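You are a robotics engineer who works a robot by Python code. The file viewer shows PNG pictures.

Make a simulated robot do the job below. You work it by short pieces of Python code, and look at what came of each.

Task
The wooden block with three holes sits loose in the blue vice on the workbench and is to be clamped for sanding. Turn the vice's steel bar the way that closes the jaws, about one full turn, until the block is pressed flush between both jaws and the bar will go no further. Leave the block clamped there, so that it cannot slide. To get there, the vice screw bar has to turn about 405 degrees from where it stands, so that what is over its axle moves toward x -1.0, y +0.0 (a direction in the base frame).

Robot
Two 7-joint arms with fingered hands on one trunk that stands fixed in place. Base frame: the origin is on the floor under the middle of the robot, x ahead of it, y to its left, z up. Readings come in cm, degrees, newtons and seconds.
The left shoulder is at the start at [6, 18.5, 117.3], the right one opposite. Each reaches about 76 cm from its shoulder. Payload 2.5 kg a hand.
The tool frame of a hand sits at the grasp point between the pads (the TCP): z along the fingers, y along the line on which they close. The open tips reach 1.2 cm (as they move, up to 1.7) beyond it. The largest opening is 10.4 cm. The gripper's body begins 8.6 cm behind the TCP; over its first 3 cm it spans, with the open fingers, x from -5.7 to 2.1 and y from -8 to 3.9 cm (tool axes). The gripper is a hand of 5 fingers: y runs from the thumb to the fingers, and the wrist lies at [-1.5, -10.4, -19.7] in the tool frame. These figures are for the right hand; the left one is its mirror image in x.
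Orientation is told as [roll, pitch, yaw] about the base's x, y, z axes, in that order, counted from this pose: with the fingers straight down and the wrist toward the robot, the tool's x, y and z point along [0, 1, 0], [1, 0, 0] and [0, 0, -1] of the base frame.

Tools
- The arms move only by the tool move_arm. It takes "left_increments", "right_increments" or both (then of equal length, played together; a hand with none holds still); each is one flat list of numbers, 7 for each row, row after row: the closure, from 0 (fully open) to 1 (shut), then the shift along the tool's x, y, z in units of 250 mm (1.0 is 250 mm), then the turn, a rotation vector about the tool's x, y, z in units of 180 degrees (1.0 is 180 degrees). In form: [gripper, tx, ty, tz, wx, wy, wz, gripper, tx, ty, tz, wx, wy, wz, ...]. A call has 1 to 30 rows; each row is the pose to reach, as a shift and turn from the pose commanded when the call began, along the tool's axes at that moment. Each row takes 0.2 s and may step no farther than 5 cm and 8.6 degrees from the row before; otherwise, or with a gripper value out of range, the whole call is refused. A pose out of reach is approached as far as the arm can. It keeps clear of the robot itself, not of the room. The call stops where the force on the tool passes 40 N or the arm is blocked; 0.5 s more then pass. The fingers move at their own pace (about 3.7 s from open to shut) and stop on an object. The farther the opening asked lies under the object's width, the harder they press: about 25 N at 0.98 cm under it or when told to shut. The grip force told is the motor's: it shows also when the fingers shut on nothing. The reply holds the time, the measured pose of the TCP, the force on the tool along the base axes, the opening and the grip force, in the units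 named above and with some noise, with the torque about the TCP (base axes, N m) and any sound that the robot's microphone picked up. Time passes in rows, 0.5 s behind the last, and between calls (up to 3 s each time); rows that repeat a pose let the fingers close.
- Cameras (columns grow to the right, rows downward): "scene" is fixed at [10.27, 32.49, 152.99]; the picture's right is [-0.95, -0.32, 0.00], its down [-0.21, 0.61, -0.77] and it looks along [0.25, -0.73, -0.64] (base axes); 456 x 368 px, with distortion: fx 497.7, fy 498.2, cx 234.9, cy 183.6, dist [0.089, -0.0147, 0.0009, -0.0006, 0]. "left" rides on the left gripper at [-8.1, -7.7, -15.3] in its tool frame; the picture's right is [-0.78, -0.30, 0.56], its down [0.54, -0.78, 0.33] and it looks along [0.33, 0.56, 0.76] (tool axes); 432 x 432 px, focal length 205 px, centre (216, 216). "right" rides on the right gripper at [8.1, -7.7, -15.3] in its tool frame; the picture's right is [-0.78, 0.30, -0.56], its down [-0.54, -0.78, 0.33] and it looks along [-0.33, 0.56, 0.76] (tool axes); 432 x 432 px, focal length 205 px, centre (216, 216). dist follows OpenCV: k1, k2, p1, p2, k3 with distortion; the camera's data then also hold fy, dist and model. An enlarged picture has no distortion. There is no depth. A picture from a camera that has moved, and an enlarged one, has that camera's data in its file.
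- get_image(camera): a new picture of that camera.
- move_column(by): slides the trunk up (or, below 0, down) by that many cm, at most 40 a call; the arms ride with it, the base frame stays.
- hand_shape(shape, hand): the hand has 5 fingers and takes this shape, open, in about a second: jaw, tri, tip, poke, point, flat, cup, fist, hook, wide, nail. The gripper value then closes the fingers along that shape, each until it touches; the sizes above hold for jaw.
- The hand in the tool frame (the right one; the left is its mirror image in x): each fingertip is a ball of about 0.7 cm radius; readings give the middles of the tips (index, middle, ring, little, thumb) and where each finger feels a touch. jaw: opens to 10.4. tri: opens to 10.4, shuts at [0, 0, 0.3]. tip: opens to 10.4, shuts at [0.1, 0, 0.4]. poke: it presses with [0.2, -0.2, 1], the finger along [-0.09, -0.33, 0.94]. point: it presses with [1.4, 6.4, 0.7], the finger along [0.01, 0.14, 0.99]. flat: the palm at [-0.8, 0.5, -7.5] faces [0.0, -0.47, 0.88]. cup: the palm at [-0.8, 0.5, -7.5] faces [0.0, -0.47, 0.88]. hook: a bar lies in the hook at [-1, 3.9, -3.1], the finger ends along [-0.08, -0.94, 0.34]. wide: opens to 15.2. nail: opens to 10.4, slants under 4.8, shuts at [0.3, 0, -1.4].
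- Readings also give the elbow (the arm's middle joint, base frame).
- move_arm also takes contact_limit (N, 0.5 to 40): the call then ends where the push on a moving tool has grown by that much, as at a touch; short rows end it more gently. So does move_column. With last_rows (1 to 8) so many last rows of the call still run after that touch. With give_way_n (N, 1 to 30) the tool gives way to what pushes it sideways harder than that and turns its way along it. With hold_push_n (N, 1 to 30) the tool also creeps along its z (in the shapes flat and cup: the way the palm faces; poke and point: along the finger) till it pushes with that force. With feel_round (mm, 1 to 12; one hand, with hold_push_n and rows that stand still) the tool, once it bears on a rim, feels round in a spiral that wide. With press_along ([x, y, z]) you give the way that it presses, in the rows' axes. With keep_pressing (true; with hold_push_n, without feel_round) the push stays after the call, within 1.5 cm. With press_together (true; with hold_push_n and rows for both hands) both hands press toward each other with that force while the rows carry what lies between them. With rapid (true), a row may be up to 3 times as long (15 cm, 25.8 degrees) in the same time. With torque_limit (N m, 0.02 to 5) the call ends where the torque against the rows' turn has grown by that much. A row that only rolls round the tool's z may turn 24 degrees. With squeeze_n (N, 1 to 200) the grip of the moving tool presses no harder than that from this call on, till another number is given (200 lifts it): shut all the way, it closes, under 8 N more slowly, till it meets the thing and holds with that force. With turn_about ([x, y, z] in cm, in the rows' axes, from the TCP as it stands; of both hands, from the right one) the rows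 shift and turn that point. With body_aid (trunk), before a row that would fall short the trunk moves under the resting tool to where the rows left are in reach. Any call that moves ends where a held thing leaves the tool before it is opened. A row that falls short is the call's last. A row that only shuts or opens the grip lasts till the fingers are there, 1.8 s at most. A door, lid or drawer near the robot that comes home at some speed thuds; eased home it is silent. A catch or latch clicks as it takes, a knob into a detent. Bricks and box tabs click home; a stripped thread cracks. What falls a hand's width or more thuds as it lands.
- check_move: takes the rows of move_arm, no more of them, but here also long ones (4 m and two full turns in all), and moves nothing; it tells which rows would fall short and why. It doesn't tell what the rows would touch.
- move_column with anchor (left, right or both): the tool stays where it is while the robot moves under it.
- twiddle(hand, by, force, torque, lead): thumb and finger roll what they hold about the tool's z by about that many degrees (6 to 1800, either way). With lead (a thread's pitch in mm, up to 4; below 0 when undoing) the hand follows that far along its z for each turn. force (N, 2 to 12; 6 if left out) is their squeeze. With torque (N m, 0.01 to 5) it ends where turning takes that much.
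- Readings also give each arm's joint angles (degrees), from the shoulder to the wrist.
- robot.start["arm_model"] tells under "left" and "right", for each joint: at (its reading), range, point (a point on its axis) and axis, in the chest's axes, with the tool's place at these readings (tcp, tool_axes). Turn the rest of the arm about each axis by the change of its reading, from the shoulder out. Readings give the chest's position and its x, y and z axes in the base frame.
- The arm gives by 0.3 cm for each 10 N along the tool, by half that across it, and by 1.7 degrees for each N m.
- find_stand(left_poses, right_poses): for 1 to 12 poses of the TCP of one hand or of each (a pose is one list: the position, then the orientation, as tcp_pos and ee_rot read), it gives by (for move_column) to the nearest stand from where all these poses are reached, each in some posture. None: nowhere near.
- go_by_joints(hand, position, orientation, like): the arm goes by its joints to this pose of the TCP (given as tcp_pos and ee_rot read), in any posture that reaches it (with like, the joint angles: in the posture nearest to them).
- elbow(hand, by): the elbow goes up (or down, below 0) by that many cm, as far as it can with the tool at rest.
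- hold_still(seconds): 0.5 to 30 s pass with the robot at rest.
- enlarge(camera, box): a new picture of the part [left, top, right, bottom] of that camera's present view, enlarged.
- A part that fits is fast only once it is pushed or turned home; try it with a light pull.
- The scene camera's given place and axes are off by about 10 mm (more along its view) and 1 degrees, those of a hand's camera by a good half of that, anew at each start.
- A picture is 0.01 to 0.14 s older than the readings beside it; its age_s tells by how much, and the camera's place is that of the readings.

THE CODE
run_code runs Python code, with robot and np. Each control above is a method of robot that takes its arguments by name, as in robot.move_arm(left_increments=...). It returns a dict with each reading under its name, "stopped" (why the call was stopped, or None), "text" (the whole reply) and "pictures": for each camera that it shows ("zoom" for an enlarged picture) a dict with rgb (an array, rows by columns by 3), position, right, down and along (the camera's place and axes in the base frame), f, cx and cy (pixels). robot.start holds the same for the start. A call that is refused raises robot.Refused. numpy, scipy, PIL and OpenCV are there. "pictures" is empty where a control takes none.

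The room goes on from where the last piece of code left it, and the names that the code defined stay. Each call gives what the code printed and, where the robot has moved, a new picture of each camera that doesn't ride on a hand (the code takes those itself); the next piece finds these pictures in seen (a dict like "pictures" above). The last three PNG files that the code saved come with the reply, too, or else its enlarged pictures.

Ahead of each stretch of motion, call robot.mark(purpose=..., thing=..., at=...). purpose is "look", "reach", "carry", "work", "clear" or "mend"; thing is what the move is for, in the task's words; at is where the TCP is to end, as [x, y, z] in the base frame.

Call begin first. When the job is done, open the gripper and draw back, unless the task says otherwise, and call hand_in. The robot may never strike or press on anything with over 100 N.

Request:
begin()

```text
The code runs in /workdir/runs/start0.
t: 0.0
left_tcp_pos: [44.35, -0.19, 118.26]
left_ee_rot: [-0.1, 0.0, 0.1]
left_force: [0.1, -0.8, -0.5]
left_moment: [0.02, 0.03, 0.0]
left_finger_gap: 10.35
left_grip_force: 0.1
left_shape: jaw
left_fingertips: [[-0.52, 5.8, 0.42], [1.1, 5.92, 0.39], [2.82, 6.03, 0.0], [4.37, 5.68, -1.96], [-0.01, -5.86, 0.28]]
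left_joint angles: [128.3, 20.0, -92.1, 95.0, -89.0, 88.2, -105.0]
left_elbow: [26.5, 26.03, 133.39]
right_tcp_pos: [33.94, -28.51, 110.22]
right_ee_rot: [0.0, 0.0, 0.0]
right_force: [-1.2, -1.3, 1.0]
right_moment: [-0.05, 0.02, 0.03]
right_finger_gap: 10.35
right_grip_force: 0.0
right_shape: jaw
right_fingertips: [[0.6, 5.81, 0.28], [-1.06, 5.85, 0.45], [-2.85, 5.89, 0.04], [-4.25, 5.76, -1.93], [-0.02, -5.93, 0.12]]
right_joint angles: [23.9, 79.3, 16.9, 134.0, 84.9, -99.8, 40.8]
right_elbow: [9.38, -45.1, 113.88]
trunk travel left (down, up): [-56.8, 37.2]
chest position: [0.02, -0.01, 117.28]
chest axes: [[1.0, 0.0, 0.0], [0.0, 1.0, 0.0], [0.0, 0.0, 1.0]]
at 0 s; pictures: scene
```

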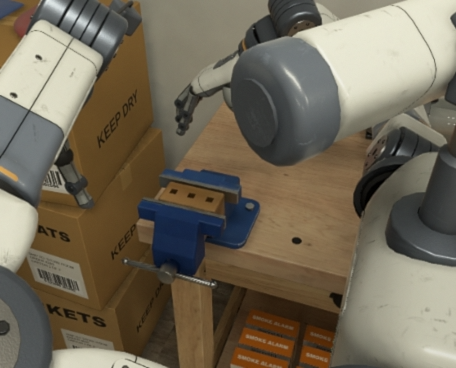

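```python
from PIL import Image
print({k:(v if k not in('pictures','text') else None) for k,v in robot.start.items()})
def save(p,name,s=1):
    im=Image.fromarray(p['rgb']); 
    if s!=1: im=im.resize((int(im.width*s),int(im.height*s)),Image.LANCZOS)
    im.save(name)
z=robot.enlarge(camera='scene',box=[110,155,270,305])['pictures']['zoom']
print({k:v for k,v in z.items() if k!='rgb'}, z['rgb'].shape)
save(z,'z.png',2)
L=robot.get_image(camera='left')['pictures']['left']; save(L,'l.png',2)
R=robot.get_image(camera='right')['pictures']['right']; save(R,'r.png',2)
for p in (L,R): print({k:v for k,v in p.items() if k!='rgb'})
```

```text
{'stopped': None, 'text': None, 't': 0.0, 'left_tcp_pos': [44.35, -0.19, 118.26], 'left_ee_rot': [-0.1, 0.0, 0.1], 'left_force': [0.1, -0.8, -0.5], 'left_moment': [0.02, 0.03, 0.0], 'left_finger_gap': 10.35, 'left_grip_force': 0.1, 'left_shape': 'jaw', 'left_fingertips': [[-0.52, 5.8, 0.42], [1.1, 5.92, 0.39], [2.82, 6.03, 0.0], [4.37, 5.68, -1.96], [-0.01, -5.86, 0.28]], 'left_joint angles': [128.3, 20.0, -92.1, 95.0, -89.0, 88.2, -105.0], 'left_elbow': [26.5, 26.03, 133.39], 'right_tcp_pos': [33.94, -28.51, 110.22], 'right_ee_rot': [0.0, 0.0, 0.0], 'right_force': [-1.2, -1.3, 1.0], 'right_moment': [-0.05, 0.02, 0.03], 'right_finger_gap': 10.35, 'right_grip_force': 0.0, 'right_shape': 'jaw', 'right_fingertips': [[0.6, 5.81, 0.28], [-1.06, 5.85, 0.45], [-2.85, 5.89, 0.04], [-4.25, 5.76, -1.93], [-0.02, -5.93, 0.12]], 'right_joint angles': [23.9, 79.3, 16.9, 134.0, 84.9, -99.8, 40.8], 'right_elbow': [9.38, -45.1, 113.88], 'trunk travel left (down, up)': [-56.8, 37.2], 'chest position': [0.02, -0.01, 117.28], 'chest axes': [[1.0, 0.0, 0.0], [0.0, 1.0, 0.0], [0.0, 0.0, 1.0]], 'pictures': None, 'arm_model': {'left': {'at': [128.26, 19.99, -92.09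, 94.95, -88.97, 88.24, -104.96], 'range': [[-66.0, 170.0], [-23.0, 147.0], [-147.0, 147.0], [2.0, 144.0], [-164.0, 164.0], [-115.0, 115.0], [-172.0, 172.0]], 'point': [[6.0, 12.62, 0.0], [6.0, 18.5, 0.0], [11.98, 21.27, 4.71], [26.5, 25.85, 16.08], [29.9, 18.34, 18.37], [33.9, 1.28, 20.7], [37.21, 1.28, 16.31]], 'axis': [[0.0, -1.0, 0.0], [-0.6193, 0.0, 0.7852], [-0.7379, -0.3419, -0.5819], [0.6091, 0.0342, -0.7924], [-0.226, 0.9651, -0.1321], [0.771, 0.2601, 0.5813], [-0.602, 0.0002, 0.7985]], 'slides': [False, False, False, False, False, False, False], 'tcp': [44.35, -0.23, 0.98], 'tool_axes': [[-0.0016, 1.0, -0.0014], [1.0, 0.0016, 0.0003], [0.0003, -0.0014, -1.0]]}, 'right': {'at': [23.91, 79.26, 16.94, 134.02, 84.92, -99.83, 40.78], 'range': [[-66.0, 170.0], [-23.0, 147.0], [-147.0, 147.0], [2.0, 144.0], [-164.0, 164.0], [-115.0, 115.0], [-172.0, 172.0]], 'point': [[6.0, -12.62, 0.0], [6.0, -18.5, 0.0], [6.61, -26.46, -1.38], [9.56, -45.14, -3.3], [14.82, -41.27, 2.23], [23.53, -29.89, 12.58], [26.84, -29.89, 8.18]], 'axis': [[0.0, -1.0, 0.0], [-0.9142, 0.0, -0.4053], [0.0755, -0.9825, -0.1703], [-0.6473, -0.1782, 0.7411], [0.4929, 0.6438, 0.5853], [0.5218, -0.757, 0.3932], [0.6019, 0.0001, -0.7986]], 'slides': [False, False, False, False, False, False, False], 'tcp': [33.98, -28.39, -7.15], 'tool_axes': [[-0.0002, 1.0, -0.0001], [1.0, 0.0002, 0.0001], [0.0001, -0.0001, -1.0]]}}}
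{'position': array([ 10.27,  32.49, 152.99]), 'right': array([-0.9467, -0.3221,  0.    ]), 'down': array([-0.2067,  0.6074, -0.767 ]), 'along': array([ 0.247 , -0.7261, -0.6416]), 'f': 1243.5, 'cx': 339.2, 'cy': 71.4, 'age_s': 0.121} (373, 456, 3)
{'position': array([ 36.85,  -8.4 , 133.61]), 'right': array([-0.2955, -0.7772, -0.5556]), 'down': array([-0.7767,  0.5341, -0.3339]), 'along': array([ 0.5563,  0.3329, -0.7615]), 'f': 204.9, 'cx': 216.0, 'cy': 216.0, 'age_s': 0.099}
{'position': array([ 26.36, -20.21, 125.35]), 'right': array([ 0.2972, -0.7766,  0.5555]), 'down': array([-0.777 , -0.5348, -0.3321]), 'along': array([ 0.555 , -0.3329, -0.7624]), 'f': 204.9, 'cx': 216.0, 'cy': 216.0, 'age_s': 0.107}
at 0 s; pictures: z.png, l.png, r.png
```

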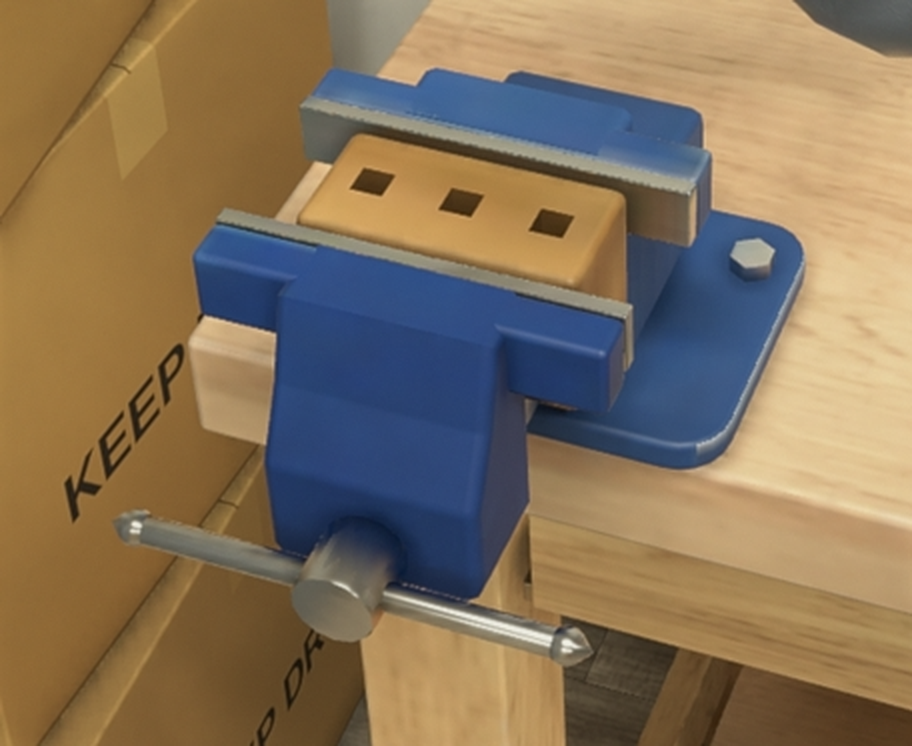

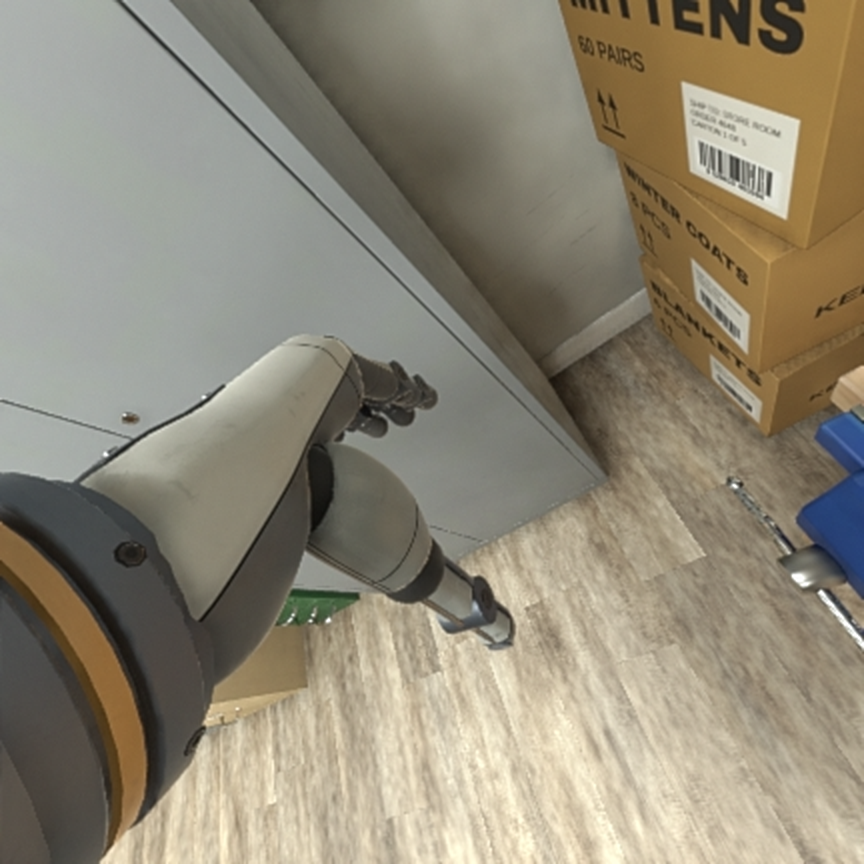

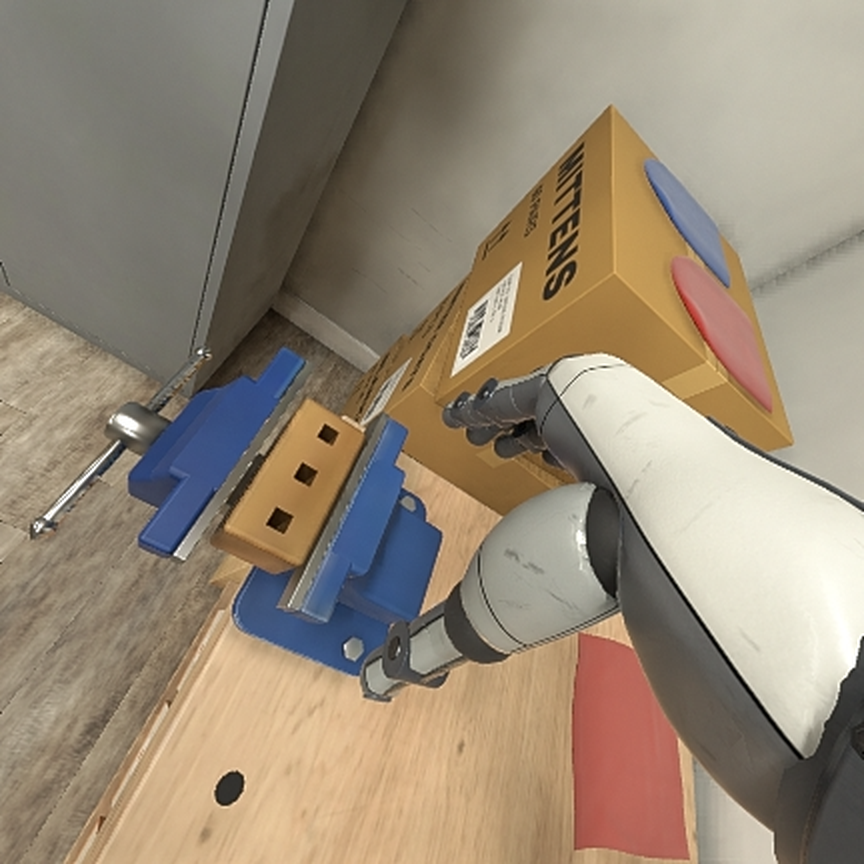

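```python
zs=robot.enlarge(camera='scene',box=[115,235,225,310])['pictures']['zoom']
zr=robot.enlarge(camera='right',box=[0,160,120,280])['pictures']['zoom']
zl=robot.enlarge(camera='left',box=[332,230,432,330])['pictures']['zoom']
for p,n in((zs,'zs'),(zr,'zr'),(zl,'zl')):
    print(p['rgb'].shape,{k:v for k,v in p.items() if k!='rgb'}); save(p,n+'.png',2)
```

```text
(373, 456, 3) {'position': array([ 10.27,  32.49, 152.99]), 'right': array([-0.9467, -0.3221,  0.    ]), 'down': array([-0.2067,  0.6074, -0.767 ]), 'along': array([ 0.247 , -0.7261, -0.6416]), 'f': 2076.4, 'cx': 496.9, 'cy': -181.9, 'age_s': 0.121}
(432, 432, 3) {'position': array([ 26.36, -20.21, 125.35]), 'right': array([ 0.2972, -0.7766,  0.5555]), 'down': array([-0.777 , -0.5348, -0.3321]), 'along': array([ 0.555 , -0.3329, -0.7624]), 'f': 737.8, 'cx': 777.6, 'cy': 201.6, 'age_s': 0.107}
(432, 432, 3) {'position': array([ 36.85,  -8.4 , 133.61]), 'right': array([-0.2955, -0.7772, -0.5556]), 'down': array([-0.7767,  0.5341, -0.3339]), 'along': array([ 0.5563,  0.3329, -0.7615]), 'f': 885.4, 'cx': -501.1, 'cy': -60.5, 'age_s': 0.099}
at 0 s; pictures: zs.png, zr.png, zl.png
```

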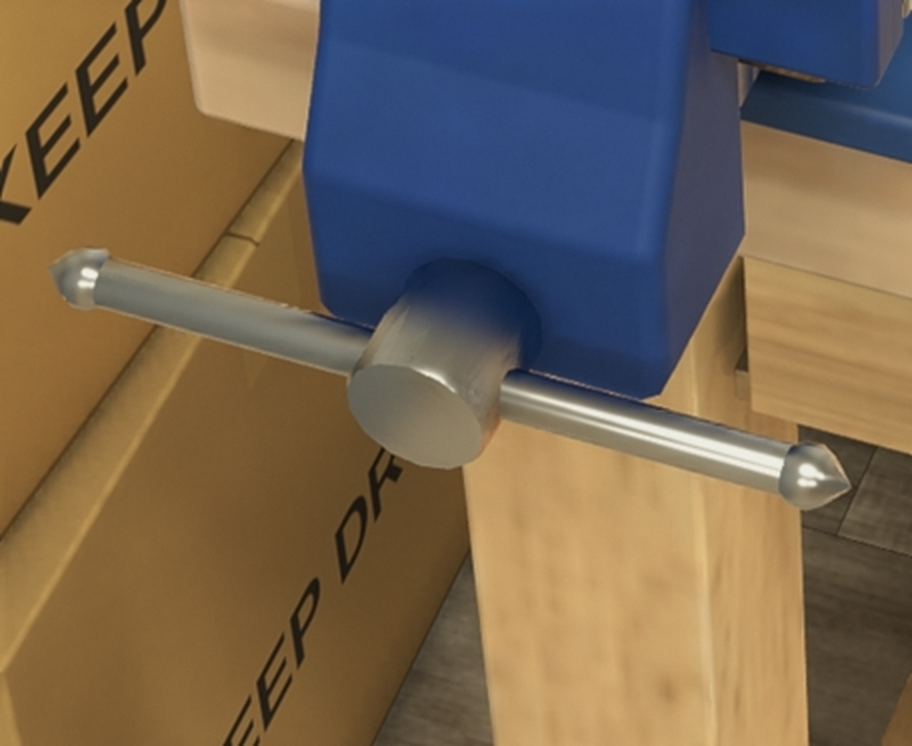

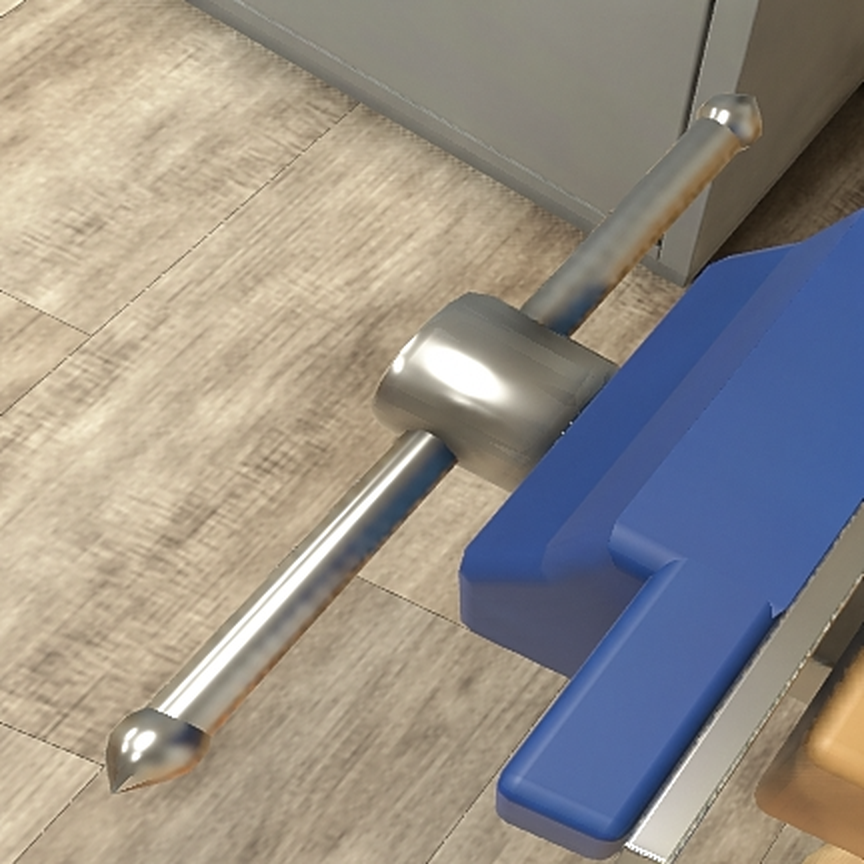

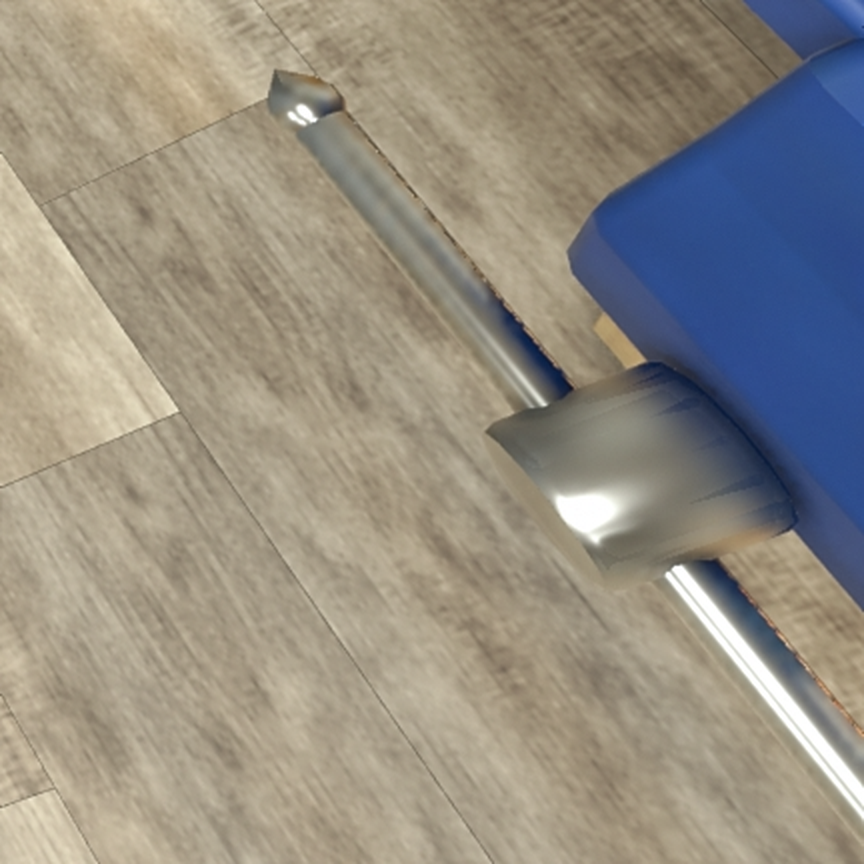

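```python
def ray(p,u,v,s=2):
    u=u/s; v=v/s
    d=np.array(p['along'])+np.array(p['right'])*(u-p['cx'])/p['f']+np.array(p['down'])*(v-p['cy'])/p['f']
    return np.array(p['position'],float), d/np.linalg.norm(d)
def tri(*rs):
    A=np.zeros((3,3));b=np.zeros(3)
    for o,d in rs:
        M=np.eye(3)-np.outer(d,d);A+=M;b+=M@o
    x=np.linalg.solve(A,b)
    return x.round(2),[round(float(np.linalg.norm(np.cross(x-o,d))),2) for o,d in rs]
def proj(p,X,s=2):
    q=np.array(X)-p['position']; zz=q@p['along']
    return np.array([p['cx']+p['f']*(q@p['right'])/zz,p['cy']+p['f']*(q@p['down'])/zz])*s
print('far ball',tri(ray(zs,82,277),ray(zr,730,122),ray(zl,305,101)))
print('far ball s,r',tri(ray(zs,82,277),ray(zr,730,122)))
print('far ball r,l',tri(ray(zl,305,101),ray(zr,730,122)))
print('near ball',tri(ray(zs,812,476),ray(zr,157,746)))
print('near tip',tri(ray(zs,851,486),ray(zr,114,794)))
print('hub bar',tri(ray(zs,435,372),ray(zr,487,385),ray(zl,620,482)))
print('hub bar r,l',tri(ray(zr,487,385),ray(zl,620,482)))
print('hub face',tri(ray(zs,415,415),ray(zl,548,510)))
print('mov jaw plate near corner top',tri(ray(z,632,307),ray(R,184,560)))
print('mov jaw plate far corner top',tri(ray(z,224,210),ray(R,308,364)))
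print('fix jaw plate near top',tri(ray(z,692,193),ray(R,279,606)))
print('fix jaw plate far top',tri(ray(z,303,103),ray(R,383,414)))
print('holes',tri(ray(z,372,182),ray(R,328,434)),tri(ray(z,461,202),ray(R,306,473)),tri(ray(z,551,223),ray(R,280,519)))
print('bolt',tri(ray(z,752,253),ray(R,352,650)))
```

```text
far ball (array([ 45.04, -13.8 ,  90.72]), [0.22, 0.62, 0.8])
far ball s,r (array([ 44.69, -13.29,  91.02]), [0.07, 0.07])
far ball r,l (array([ 44.62, -13.9 ,  92.  ]), [0.65, 0.65])
near ball (array([ 29.01, -13.17,  91.32]), [0.35, 0.35])
near tip (array([ 28.18, -13.17,  91.37]), [0.4, 0.4])
hub bar (array([ 37.19, -13.74,  90.85]), [0.24, 0.7, 0.81])
hub bar r,l (array([ 36.95, -13.87,  92.04]), [0.7, 0.7])
hub face (array([ 37.63, -13.39,  89.58]), [0.13, 0.13])
mov jaw plate near corner top (array([ 29.6 , -20.79,  98.8 ]), [0.32, 0.32])
mov jaw plate far corner top (array([ 44.06, -20.48,  99.13]), [0.08, 0.08])
fix jaw plate near top (array([ 29.46, -26.53,  98.89]), [0.39, 0.39])
fix jaw plate far top (array([ 44.64, -27.4 ,  98.23]), [0.13, 0.13])
holes (array([ 40.61, -24.37,  98.1 ]), [0.07, 0.07]) (array([ 37.27, -24.37,  98.09]), [0.02, 0.02]) (array([ 33.88, -24.34,  98.1 ]), [0.18, 0.18])
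bolt (array([ 30.08, -36.93,  87.12]), [0.72, 0.72])
at 0 s; pictures: none, as the robot has not moved
```

```python
from scipy.spatial.transform import Rotation as Rot, Slerp
from scipy.optimize import least_squares
R0=np.array([[0,1,0],[1,0,0],[0,0,-1]],float).T
def Rof(rpy): return Rot.from_euler('xyz',rpy,degrees=True).as_matrix()@R0
def rpyof(Rm): return Rot.from_matrix(Rm@R0.T).as_euler('xyz',degrees=True)
M=robot.start['arm_model']['left']
def fk(q,chest=np.array([0,0,117.28])):
    Rm=np.eye(3);t=np.zeros(3);pts=[]
    for i in range(7):
        p=np.array(M['point'][i]);a=np.array(M['axis'][i]);a=a/np.linalg.norm(a)
        pts.append(Rm@p+t+chest)
        r=Rot.from_rotvec(a*np.radians(q[i]-M['at'][i])).as_matrix()
        t=t+Rm@(p-r@p);Rm=Rm@r
    return Rm@np.array(M['tcp'])+t+chest, Rm@np.array(M['tool_axes']).T, pts
lo,hi=np.array(M['range']).T
def ik(p,Rm,q0,w=0.002):
    def f(q):
        pp,RR,_=fk(q)
        return np.r_[pp-p,Rot.from_matrix(RR@Rm.T).as_rotvec()*30,w*(q-q0),0.05*((q-(lo+hi)/2)/((hi-lo)/2))**3]
    s=least_squares(f,np.clip(q0,lo+1,hi-1),bounds=(lo,hi));return s.x,np.linalg.norm(s.fun[:6])
def Rhand(roll,tilt):
    B=np.array([[0,0,-1],[1,0,0],[0,-1,0]],float).T
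    return Rot.from_euler('y',roll,degrees=True).as_matrix()@B@Rot.from_euler('x',tilt,degrees=True).as_matrix()
print(Rhand(0,18).T@np.array([0,-1,0]))
C=np.array([37.1,-13.3,91.1]);tipL=np.array([-1.4,6.3,0.0])
for roll in (-20,0,20,45,60):
    Rm=Rhand(roll,18);q=np.array(M['at']);
    p0=np.array(robot.start['left_tcp_pos']);p1=C+[6.5,5,-2]-Rm@tipL
    sl=Slerp([0,1],Rot.from_matrix([R0,Rm]))
    for s in np.linspace(0,1,10): q,e=ik(p0+(p1-p0)*s,sl(s).as_matrix(),q)
    qs=[];es=[];el=[]
    for th in np.radians(np.arange(-20,420,30)):
        q,e=ik(C+[6.5*np.cos(th),-1,6.5*np.sin(th)]-Rm@tipL,Rm,q);qs.append(q);es.append(e);el.append(fk(q)[2][3])
    qs=np.array(qs);print(roll,rpyof(Rm).round(1),max(es).round(2),qs.min(0).round(),qs.max(0).round(),np.mean(el,0).round())
def floorpt(p,u,v,zz=0):
    o,d=ray(p,u,v);return (o+d*(zz-o[2])/d[2]).round(1)
print('cabinet',floorpt(L,606,481),floorpt(L,450,555),'box',floorpt(L,768,436))
```

```text
[0.         0.30901699 0.95105652]
-20 [-83.6 -19.  -19.1] 0.0 [  30.   20. -104.   65. -143.  -48. -125.] [  52.   38.  -88.  108. -129.  -21.  -96.] [22. 30. 99.]
0 [-90.   0. -18.] 0.0 [  20.   26. -101.   79. -133.  -34. -116.] [  51.   39.  -74.  118. -121.   -4.  -87.] [20. 32. 99.]
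20 [-96.4  19.  -19.1] 0.0 [  50.   27. -118.   89. -114.  -34. -136.] [ 65.  39. -94. 125. -64.  -9. -80.] [ 25.  32. 104.]
45 [-107.2   42.3  -24.7] 0.01 [  15.   28.  -83.   97. -136.    6. -120.] [ 49.  39. -58. 131. -64.  27. -56.] [17. 32. 97.]
60 [-118.2   55.5  -33. ] 0.0 [  48.   27. -126.   98. -108.  -26. -101.] [ 89.  38. -82. 131. -45.  16. -29.] [ 28.  32. 110.]
cabinet [80.4  0.2  0. ] [83.6 60.8  0. ] box [ 70.4 -41.2   0. ]
at 0 s; pictures: none, as the robot has not moved
```

```python
cmd=[np.array(robot.start['left_tcp_pos'],float),Rof(robot.start['left_ee_rot'])]
def rows(poses,g=0):
    out=[]
    for p,Rm in poses:
        out+= [g]+list(cmd[1].T@(p-cmd[0])/25)+list(Rot.from_matrix(cmd[1].T@Rm).as_rotvec()/np.pi)
    return [float(x) for x in out]
def line(p1,R1,n,smooth=True):
    sl=Slerp([0,1],Rot.from_matrix([cmd[1],R1]));ss=np.arange(1,n+1)/n
    if smooth: ss=0.5*ss+0.5*(0.5-0.5*np.cos(np.pi*ss))
    return [(cmd[0]+(p1-cmd[0])*s,sl(min(s,1)).as_matrix()) for s in ss]
def show(r):
    print('\n'.join(l for l in r['text'].split('\n') if not l.startswith(('right_','chest axes','trunk'))))
def go(poses,g=0,**kw):
    global last
    r=robot.move_arm(left_increments=rows(poses,g),**kw);last=r
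    if r['stopped']: cmd[:]=[np.array(r['left_tcp_pos'],float),Rof(r['left_ee_rot'])]
    else: cmd[:]=[poses[-1][0].copy(),poses[-1][1].copy()]
    return r
def tips(r): return np.array(r['left_tcp_pos'])+np.array(r['left_fingertips'])@Rof(r['left_ee_rot']).T
RH=Rhand(-15,18)
pre=C+[6.0,5,-2.3]-RH@tipL
P=line(pre,RH,15)
print(robot.check_move(left_increments=rows(P))['text'])
robot.mark(purpose='reach',thing="the vice's steel bar",at=[float(x) for x in pre])
r=robot.hand_shape(shape='point',hand='left');show(r)
r=go(P);show(r);print(tips(r).round(2), r['right_tcp_pos'])
L2=robot.get_image(camera='left')['pictures']['left']; save(L2,'l.png',2)
R2=robot.get_image(camera='right')['pictures']['right']; save(R2,'r.png',2)
zs2=robot.enlarge(camera='scene',box=[60,220,230,360])['pictures']['zoom'];save(zs2,'zs.png',2)
```

```text
every row is in reach
left fingertips at the last pose, as now bent (base frame): [[42.8, -8.5, 87.9], [43.3, -8.6, 86.3], [43.9, -8.2, 84.7], [44.6, -6.3, 83.3], [32.2, -4.8, 84.4]]
t: 1.6
left_tcp_pos: [44.35, -0.19, 118.26]
left_ee_rot: [-0.1, 0.0, 0.1]
left_force: [0.9, -0.5, 0.0]
left_moment: [0.01, 0.01, 0.0]
left_finger_gap: 0.01
left_grip_force: 0.1
left_shape: point
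left_fingertips: [[-1.38, 6.53, -0.07], [1.02, -0.8, -5.46], [2.5, -0.94, -5.91], [3.83, -1.05, -6.13], [-1.54, 3.85, -2.39]]
left_joint angles: [128.3, 20.0, -92.1, 95.0, -89.0, 88.3, -104.9]
left_elbow: [26.5, 26.03, 133.39]
chest position: [0.02, -0.01, 117.28]
t: 5.2
left_tcp_pos: [37.57, -6.42, 85.83]
left_ee_rot: [-85.2, -14.4, -18.9]
left_force: [0.4, -0.1, 0.3]
left_moment: [0.02, 0.01, 0.02]
left_finger_gap: 0.01
left_grip_force: 0.1
left_shape: point
left_fingertips: [[-1.49, 6.29, 0.02], [1.07, -0.71, -5.7], [2.5, -0.98, -6.24], [3.72, -0.93, -6.71], [-1.8, 3.09, -2.66]]
left_joint angles: [45.9, 32.9, -99.9, 75.5, -143.3, -45.3, -89.8]
left_elbow: [22.67, 31.45, 100.69]
left joints allow a turn about the tool's z of: [40.0, -80.0]
chest position: [0.01, -0.0, 117.33]
[[42.94 -8.41 88.83]
 [38.93 -0.79 85.08]
 [39.22 -0.19 83.68]
 [39.72  0.24 82.55]
 [40.74 -4.86 88.55]] [33.94, -28.51, 110.23]
at 5 s; pictures: scene, l.png, r.png, zs.png
```

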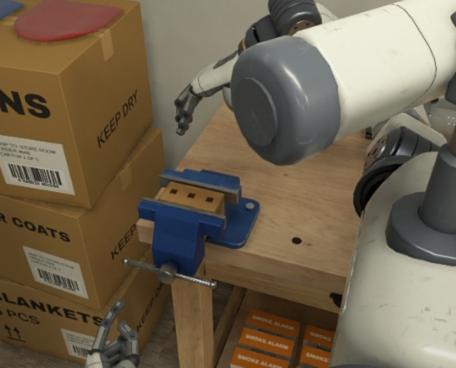

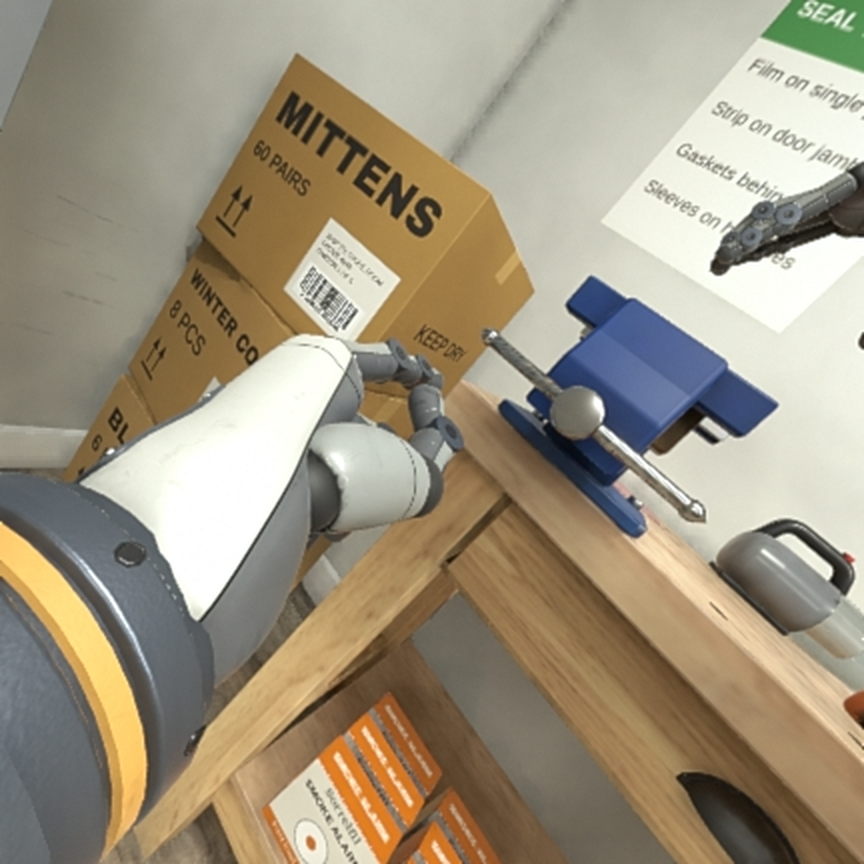

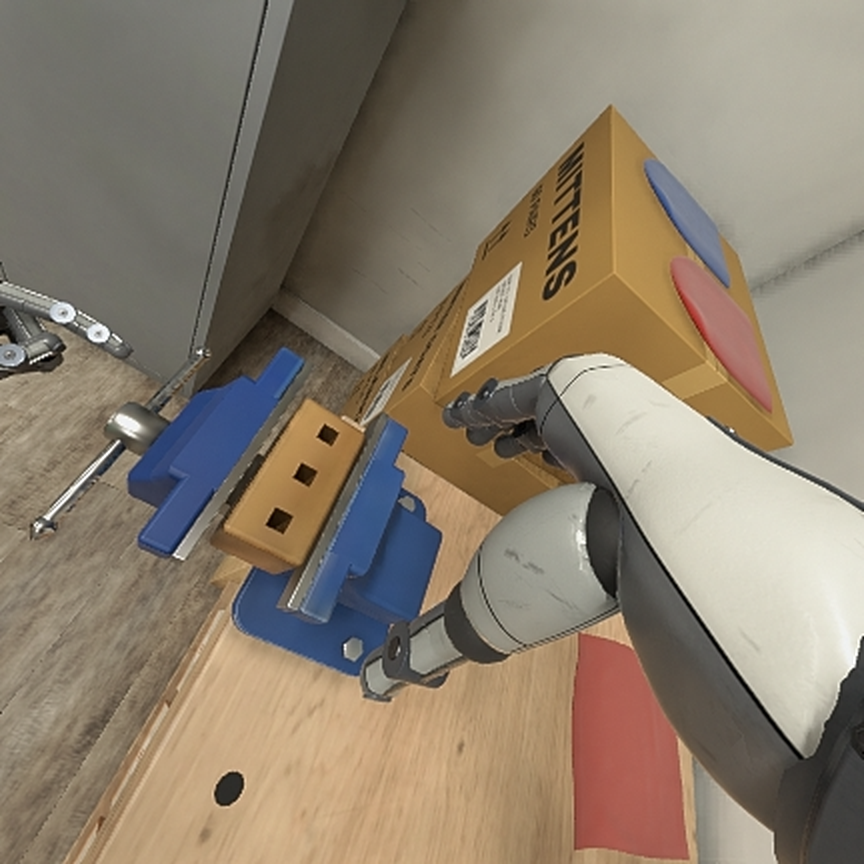

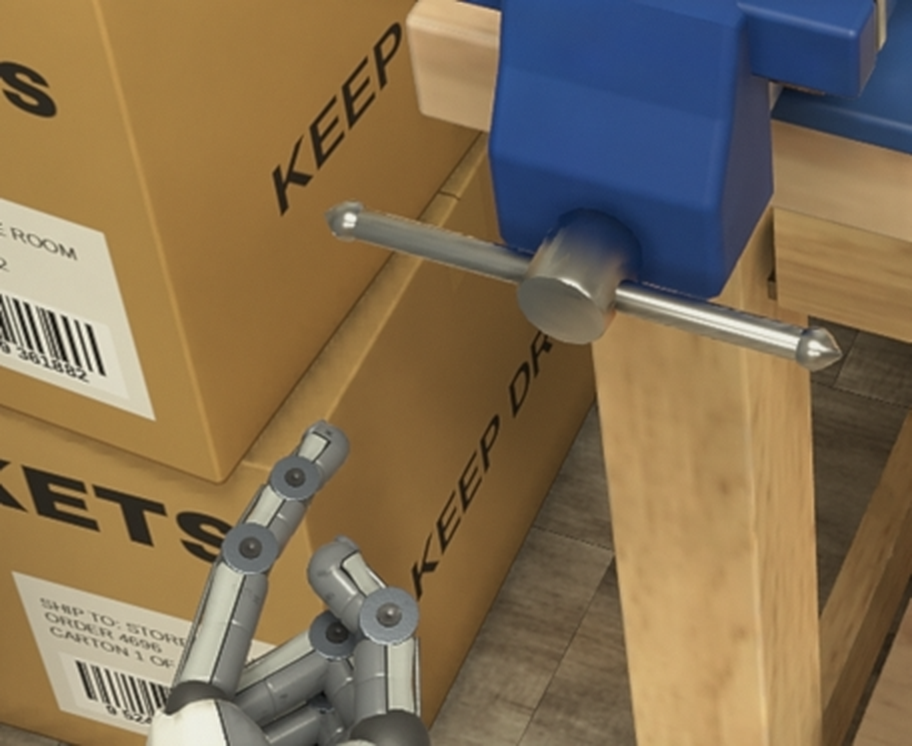

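```python
zl2=robot.enlarge(camera='left',box=[190,130,370,310])['pictures']['zoom'];save(zl2,'zl.png',2)
zr2=robot.enlarge(camera='right',box=[0,125,120,245])['pictures']['zoom'];save(zr2,'zr.png',2)
T=tips(r)
for p in (zl2,zr2,zs2): print([proj(p,X).round() for X in (T[0],T[4],C,C+[7.9,0,0],C-[7.9,0,0])])
```

```text
[array([ 89., 316.]), array([ 64., 374.]), array([401., 433.]), array([179., 231.]), array([685., 693.])]
[array([462., 341.]), array([214., 314.]), array([504., 622.]), array([740., 361.]), array([186., 974.])]
[array([331., 405.]), array([341., 528.]), array([576., 282.]), array([338., 217.]), array([825., 350.])]
at 5 s; pictures: zl.png, zr.png
```

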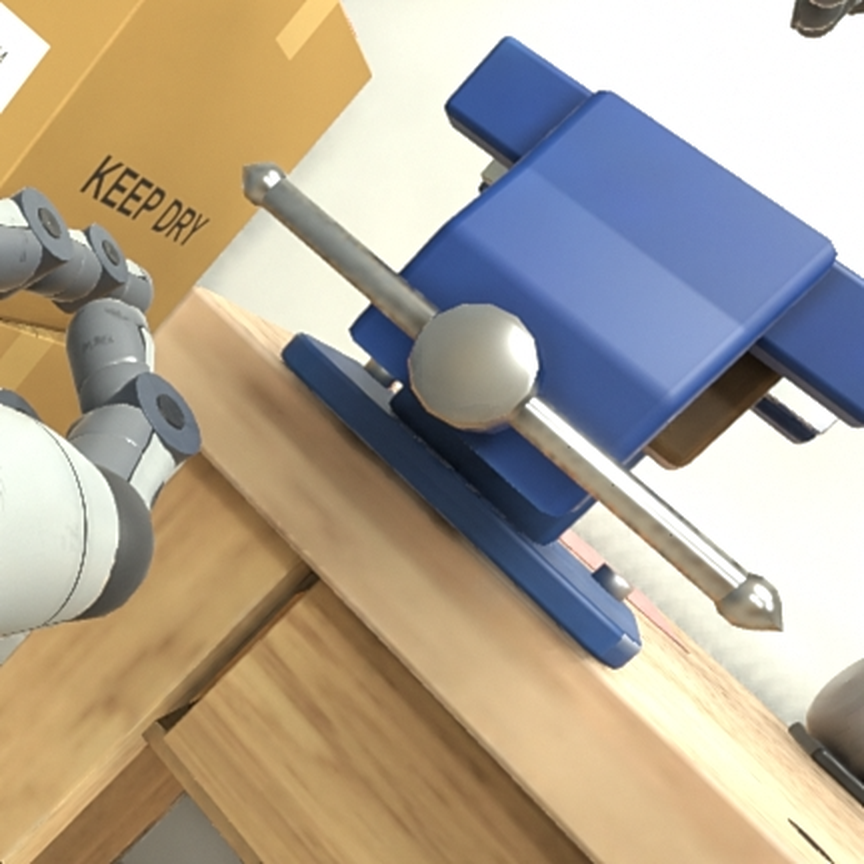

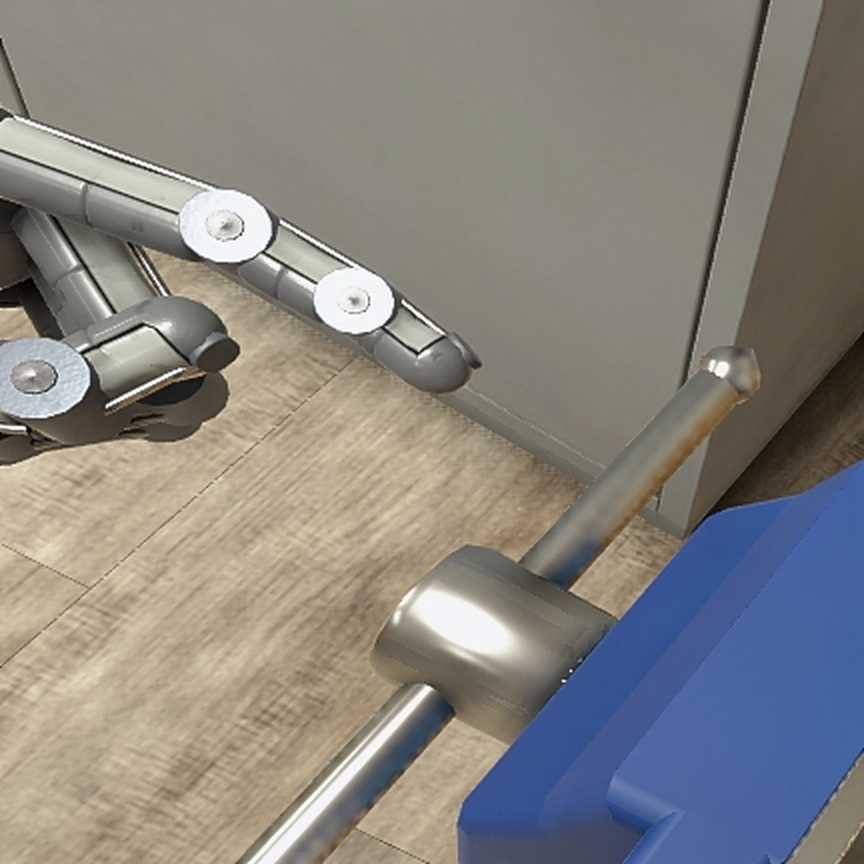

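```python
rs=[robot.get_image(camera='left') for _ in range(6)]
try:
    Tm=np.mean([tips(x) for x in rs],0); tipL=np.mean([x['left_fingertips'][0] for x in rs],0)
except Exception as e:
    print('no readings',e); Tm=T
print(Tm.round(2),tipL)
s0=robot.start
TR=np.array(s0['right_tcp_pos'])+np.array(s0['right_fingertips'])@Rof(s0['right_ee_rot']).T
TL0=tips(s0)
obs={'far':[('s',zs,82,277),('r',zr,730,122),('l',zl,305,101),('l',zl2,266,185)],
'near':[('s',zs,812,476),('r',zr,157,746),('l',zl2,748,602)],
'neartip':[('s',zs,851,486),('r',zr,114,794),('l',zl2,782,630)],
'fartip':[('s',zs,50,268),('l',zl,275,69),('l',zl2,244,167)],
'face':[('s',zs,415,415),('l',zl,548,510),('l',zl2,473,367)],
'h1':[('s',z,372,182),('r',R,328,434)],'h2':[('s',z,461,202),('r',R,306,473)],'h3':[('s',z,551,223),('r',R,280,519)],
'bodyc':[('s',zs,657,258),('r',zr,466,578),('l',zl2,672,396)],
'idx':[('s',zs2,325,445),('r',zr2,438,362),('l',zl2,124,291)],
'th':[('s',zs2,335,567),('r',zr2,188,335),('l',zl2,107,338)],
'rth':[('r',R,378,680)],'lth0':[('l',L,498,630)]}
known={'idx':Tm[0],'th':Tm[4],'rth':TR[4],'lth0':TL0[4]}
names=list(obs);ci={'s':0,'r':1,'l':2}
def corr(p,e):
    A=np.array([p['right'],p['down'],p['along']]).T
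    B=A@Rot.from_rotvec(np.radians(e[3:])).as_matrix()
    q=dict(p);q.update(position=p['position']+A@e[:3],right=B[:,0],down=B[:,1],along=B[:,2]);return q
def res(x):
    E=x[:18].reshape(3,6);X=x[18:].reshape(-1,3);o=[]
    o+=list(E[0]/[.7,.7,1.3,.7,.7,.7])+list(E[1]/[.45,.45,.7,.45,.45,.45])+list(E[2]/[.45,.45,.7,.45,.45,.45])
    for n,Xp in zip(names,X):
        for c,p,u,v in obs[n]:
            q=corr(p,E[ci[c]]);d=(Xp-q['position'])@q['along']
            o+=list((proj(q,Xp)-[u,v])/2/p['f']*d/0.08)
        if n in known:o+=list((Xp-known[n])/0.12)
    return np.array(o)
x0=np.r_[np.zeros(18),np.concatenate([known[n] if n in known else tri(*[ray(p,u,v) for c,p,u,v in obs[n]])[0] for n in names])]
s=least_squares(res,x0);E=s.x[:18].reshape(3,6);X=dict(zip(names,s.x[18:].reshape(-1,3)))
sd=np.sqrt(np.diag(np.linalg.inv(s.jac.T@s.jac)))[18:].reshape(-1,3)
print(E.round(2),np.abs(s.fun).max(),np.sqrt(np.mean(s.fun**2)))
for n,d in zip(names,sd):print(n,X[n].round(2),d.round(2))
print((X['far']+X['near'])/2)
```

```text
no readings 'left_tcp_pos'
[[42.94 -8.41 88.83]
 [38.93 -0.79 85.08]
 [39.22 -0.19 83.68]
 [39.72  0.24 82.55]
 [40.74 -4.86 88.55]] [-1.4  6.3  0. ]
[[-0.13 -0.29 -0.54  0.84  0.13 -0.45]
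 [ 0.34 -0.36  0.7   0.39 -0.28  0.07]
 [-0.72  0.46 -0.75 -0.28 -0.15 -0.14]] 1.7630215569598706 0.5572168606800011
far [ 44.5  -13.67  92.71] [0.1  0.09 0.1 ]
near [ 29.39 -13.69  92.66] [0.08 0.11 0.1 ]
neartip [ 28.58 -13.69  92.68] [0.08 0.11 0.1 ]
fartip [ 45.27 -13.64  92.7 ] [0.11 0.1  0.11]
face [ 36.9  -12.59  92.65] [0.09 0.11 0.1 ]
h1 [ 40.26 -24.1  100.26] [0.15 0.13 0.23]
h2 [ 37.08 -24.11 100.29] [0.13 0.13 0.23]
h3 [ 33.88 -24.12 100.27] [0.12 0.13 0.23]
bodyc [ 33.33 -15.86  95.09] [0.08 0.1  0.1 ]
idx [42.99 -8.44 88.86] [0.08 0.08 0.08]
th [40.81 -4.92 88.61] [0.08 0.08 0.08]
rth [ 27.9  -28.48 110.07] [0.1  0.11 0.12]
lth0 [ 38.42  -0.22 117.97] [0.09 0.09 0.11]
[ 36.94310192 -13.68104878  92.68492731]
at 5 s; pictures: none, as the robot has not moved
```

```python
C=np.array([36.93,-13.68,92.68])
zj=robot.enlarge(camera='right',box=[75,165,225,315])['pictures']['zoom'];save(zj,'zj.png',2)
zk=robot.enlarge(camera='scene',box=[135,160,245,245])['pictures']['zoom'];save(zk,'zk.png',2)
```

```text
at 5 s; pictures: zj.png, zk.png
```

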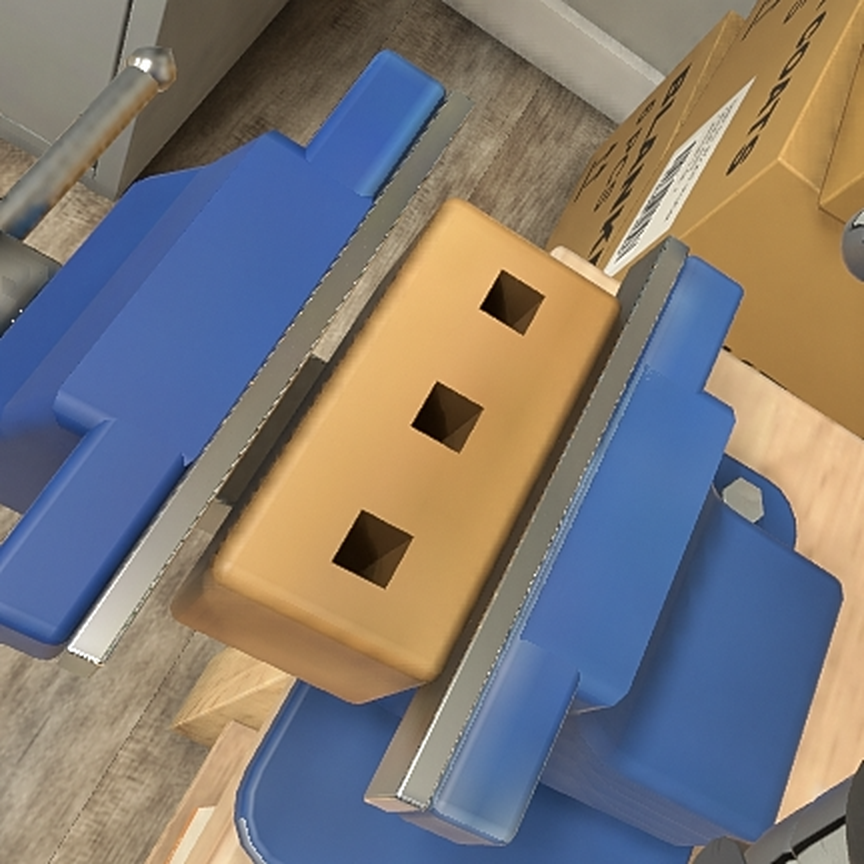

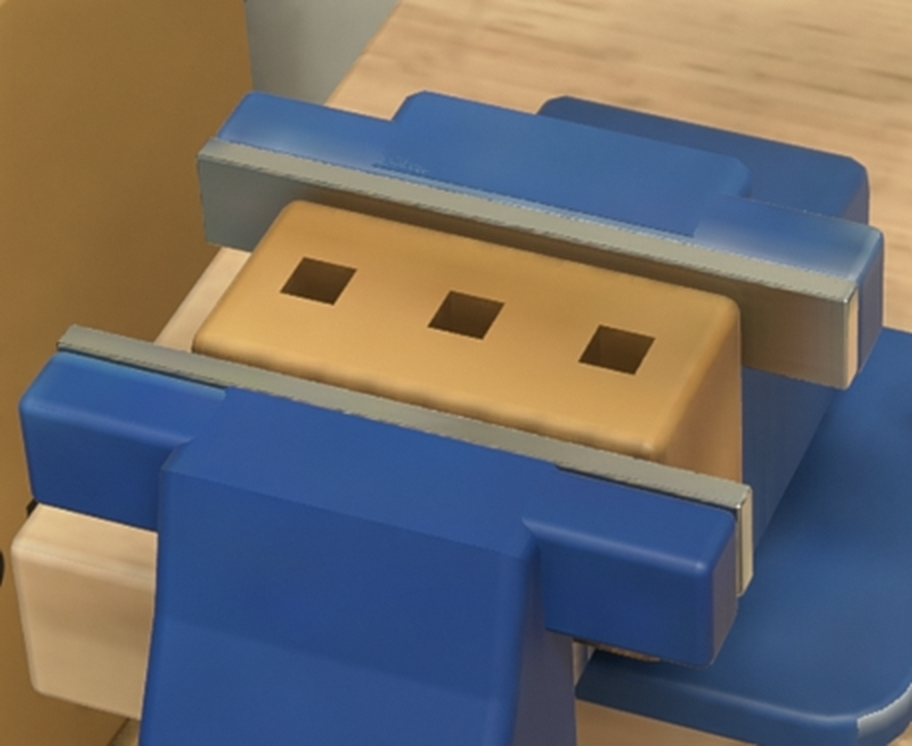

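```python
cj,ck=corr(zj,E[1]),corr(zk,E[0])
for n,a,b in [('mov near',(102,662),(751,488)),('mov far',(471,100),(73,325)),('fix near',(398,795),(848,303)),('fix far',(668,236),(197,158))]:
    print(n,tri(ray(cj,*a),ray(ck,*b)))
def onz(p,u,v,zz):
    o,d=ray(p,u,v);return (o+d*(zz-o[2])/d[2]).round(2)
for uv in [(445,205),(216,565),(330,365),(618,310),(442,672)]: print(onz(cj,*uv,100.1))
```

```text
mov near (array([ 29.93, -21.02, 100.49]), [0.02, 0.02])
mov far (array([ 44.  , -20.87, 100.66]), [0.05, 0.05])
fix near (array([ 29.95, -26.81, 100.41]), [0.0, 0.0])
fix far (array([ 44.14, -26.73, 100.4 ]), [0.01, 0.01])
[ 41.56 -21.7  100.1 ]
[ 32.28 -21.76 100.1 ]
[ 36.81 -21.51 100.1 ]
[ 41.69 -26.49 100.1 ]
[ 32.34 -26.59 100.1 ]
at 5 s; pictures: none, as the robot has not moved
```

```python
tipL=np.array([-1.45,6.3,0.0]);RAD=6.1;PITCH=0.7;DEP=1.1
def circ(th,rad=None,Rm=None):
    rad=RAD if rad is None else rad; Rm=RH if Rm is None else Rm
    t=np.radians(th)
    return (C+[rad*np.cos(t),-DEP-PITCH*np.clip(th+11,0,405)/360,rad*np.sin(t)]-Rm@tipL,Rm)
def fl(p): return [float(x) for x in p]
robot.mark(purpose='reach',thing="the vice's steel bar",at=fl(circ(-20)[0]))
r=go(line(*circ(-20),5));print(r['stopped'],r['left_force'],tips(r)[0].round(2))
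if not r['stopped'] and np.linalg.norm(r['left_force'])<4:
    robot.mark(purpose='work',thing="the vice's steel bar",at=fl(circ(70)[0]))
    r=go([circ(t) for t in np.arange(-15,71,5)],contact_limit=15);show(r);print(tips(r).round(2))
def look():
    global a,b,c
    a=robot.enlarge(camera='left',box=[130,100,340,310])['pictures']['zoom'];save(a,'zl.png',2)
    b=robot.enlarge(camera='right',box=[0,120,220,340])['pictures']['zoom'];save(b,'zr.png',2)
    c=robot.enlarge(camera='scene',box=[80,160,280,325])['pictures']['zoom'];save(c,'zs.png',2)
look()
```

```text
None [0.0, 0.3, -0.6] [ 42.52 -15.17  90.59]
t: 10.9
left_tcp_pos: [33.53, -13.16, 95.55]
left_ee_rot: [-85.2, -14.3, -18.8]
left_force: [1.1, 0.5, 0.2]
left_moment: [-0.01, 0.06, 0.0]
left_finger_gap: 9.6
left_grip_force: 0.1
left_shape: point
left_fingertips: [[-1.37, 6.18, 0.03], [1.07, -0.71, -5.7], [2.5, -0.98, -6.24], [3.72, -0.93, -6.71], [-1.8, 3.09, -2.66]]
left_touch: [[-1.76, 5.6, -1.14], -, -, -, -]
left_joint angles: [40.6, 35.1, -84.4, 104.4, -134.1, -16.6, -105.3]
left_elbow: [21.46, 32.38, 99.71]
left joints allow a turn about the tool's z of: [120.0, -360.0]
chest position: [0.03, -0.01, 117.33]
[[ 38.83 -15.12  98.4 ]
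 [ 34.88  -7.52  94.8 ]
 [ 35.16  -6.93  93.4 ]
 [ 35.67  -6.5   92.27]
 [ 36.7  -11.6   98.27]]
at 11 s; pictures: scene, zl.png, zr.png, zs.png
```

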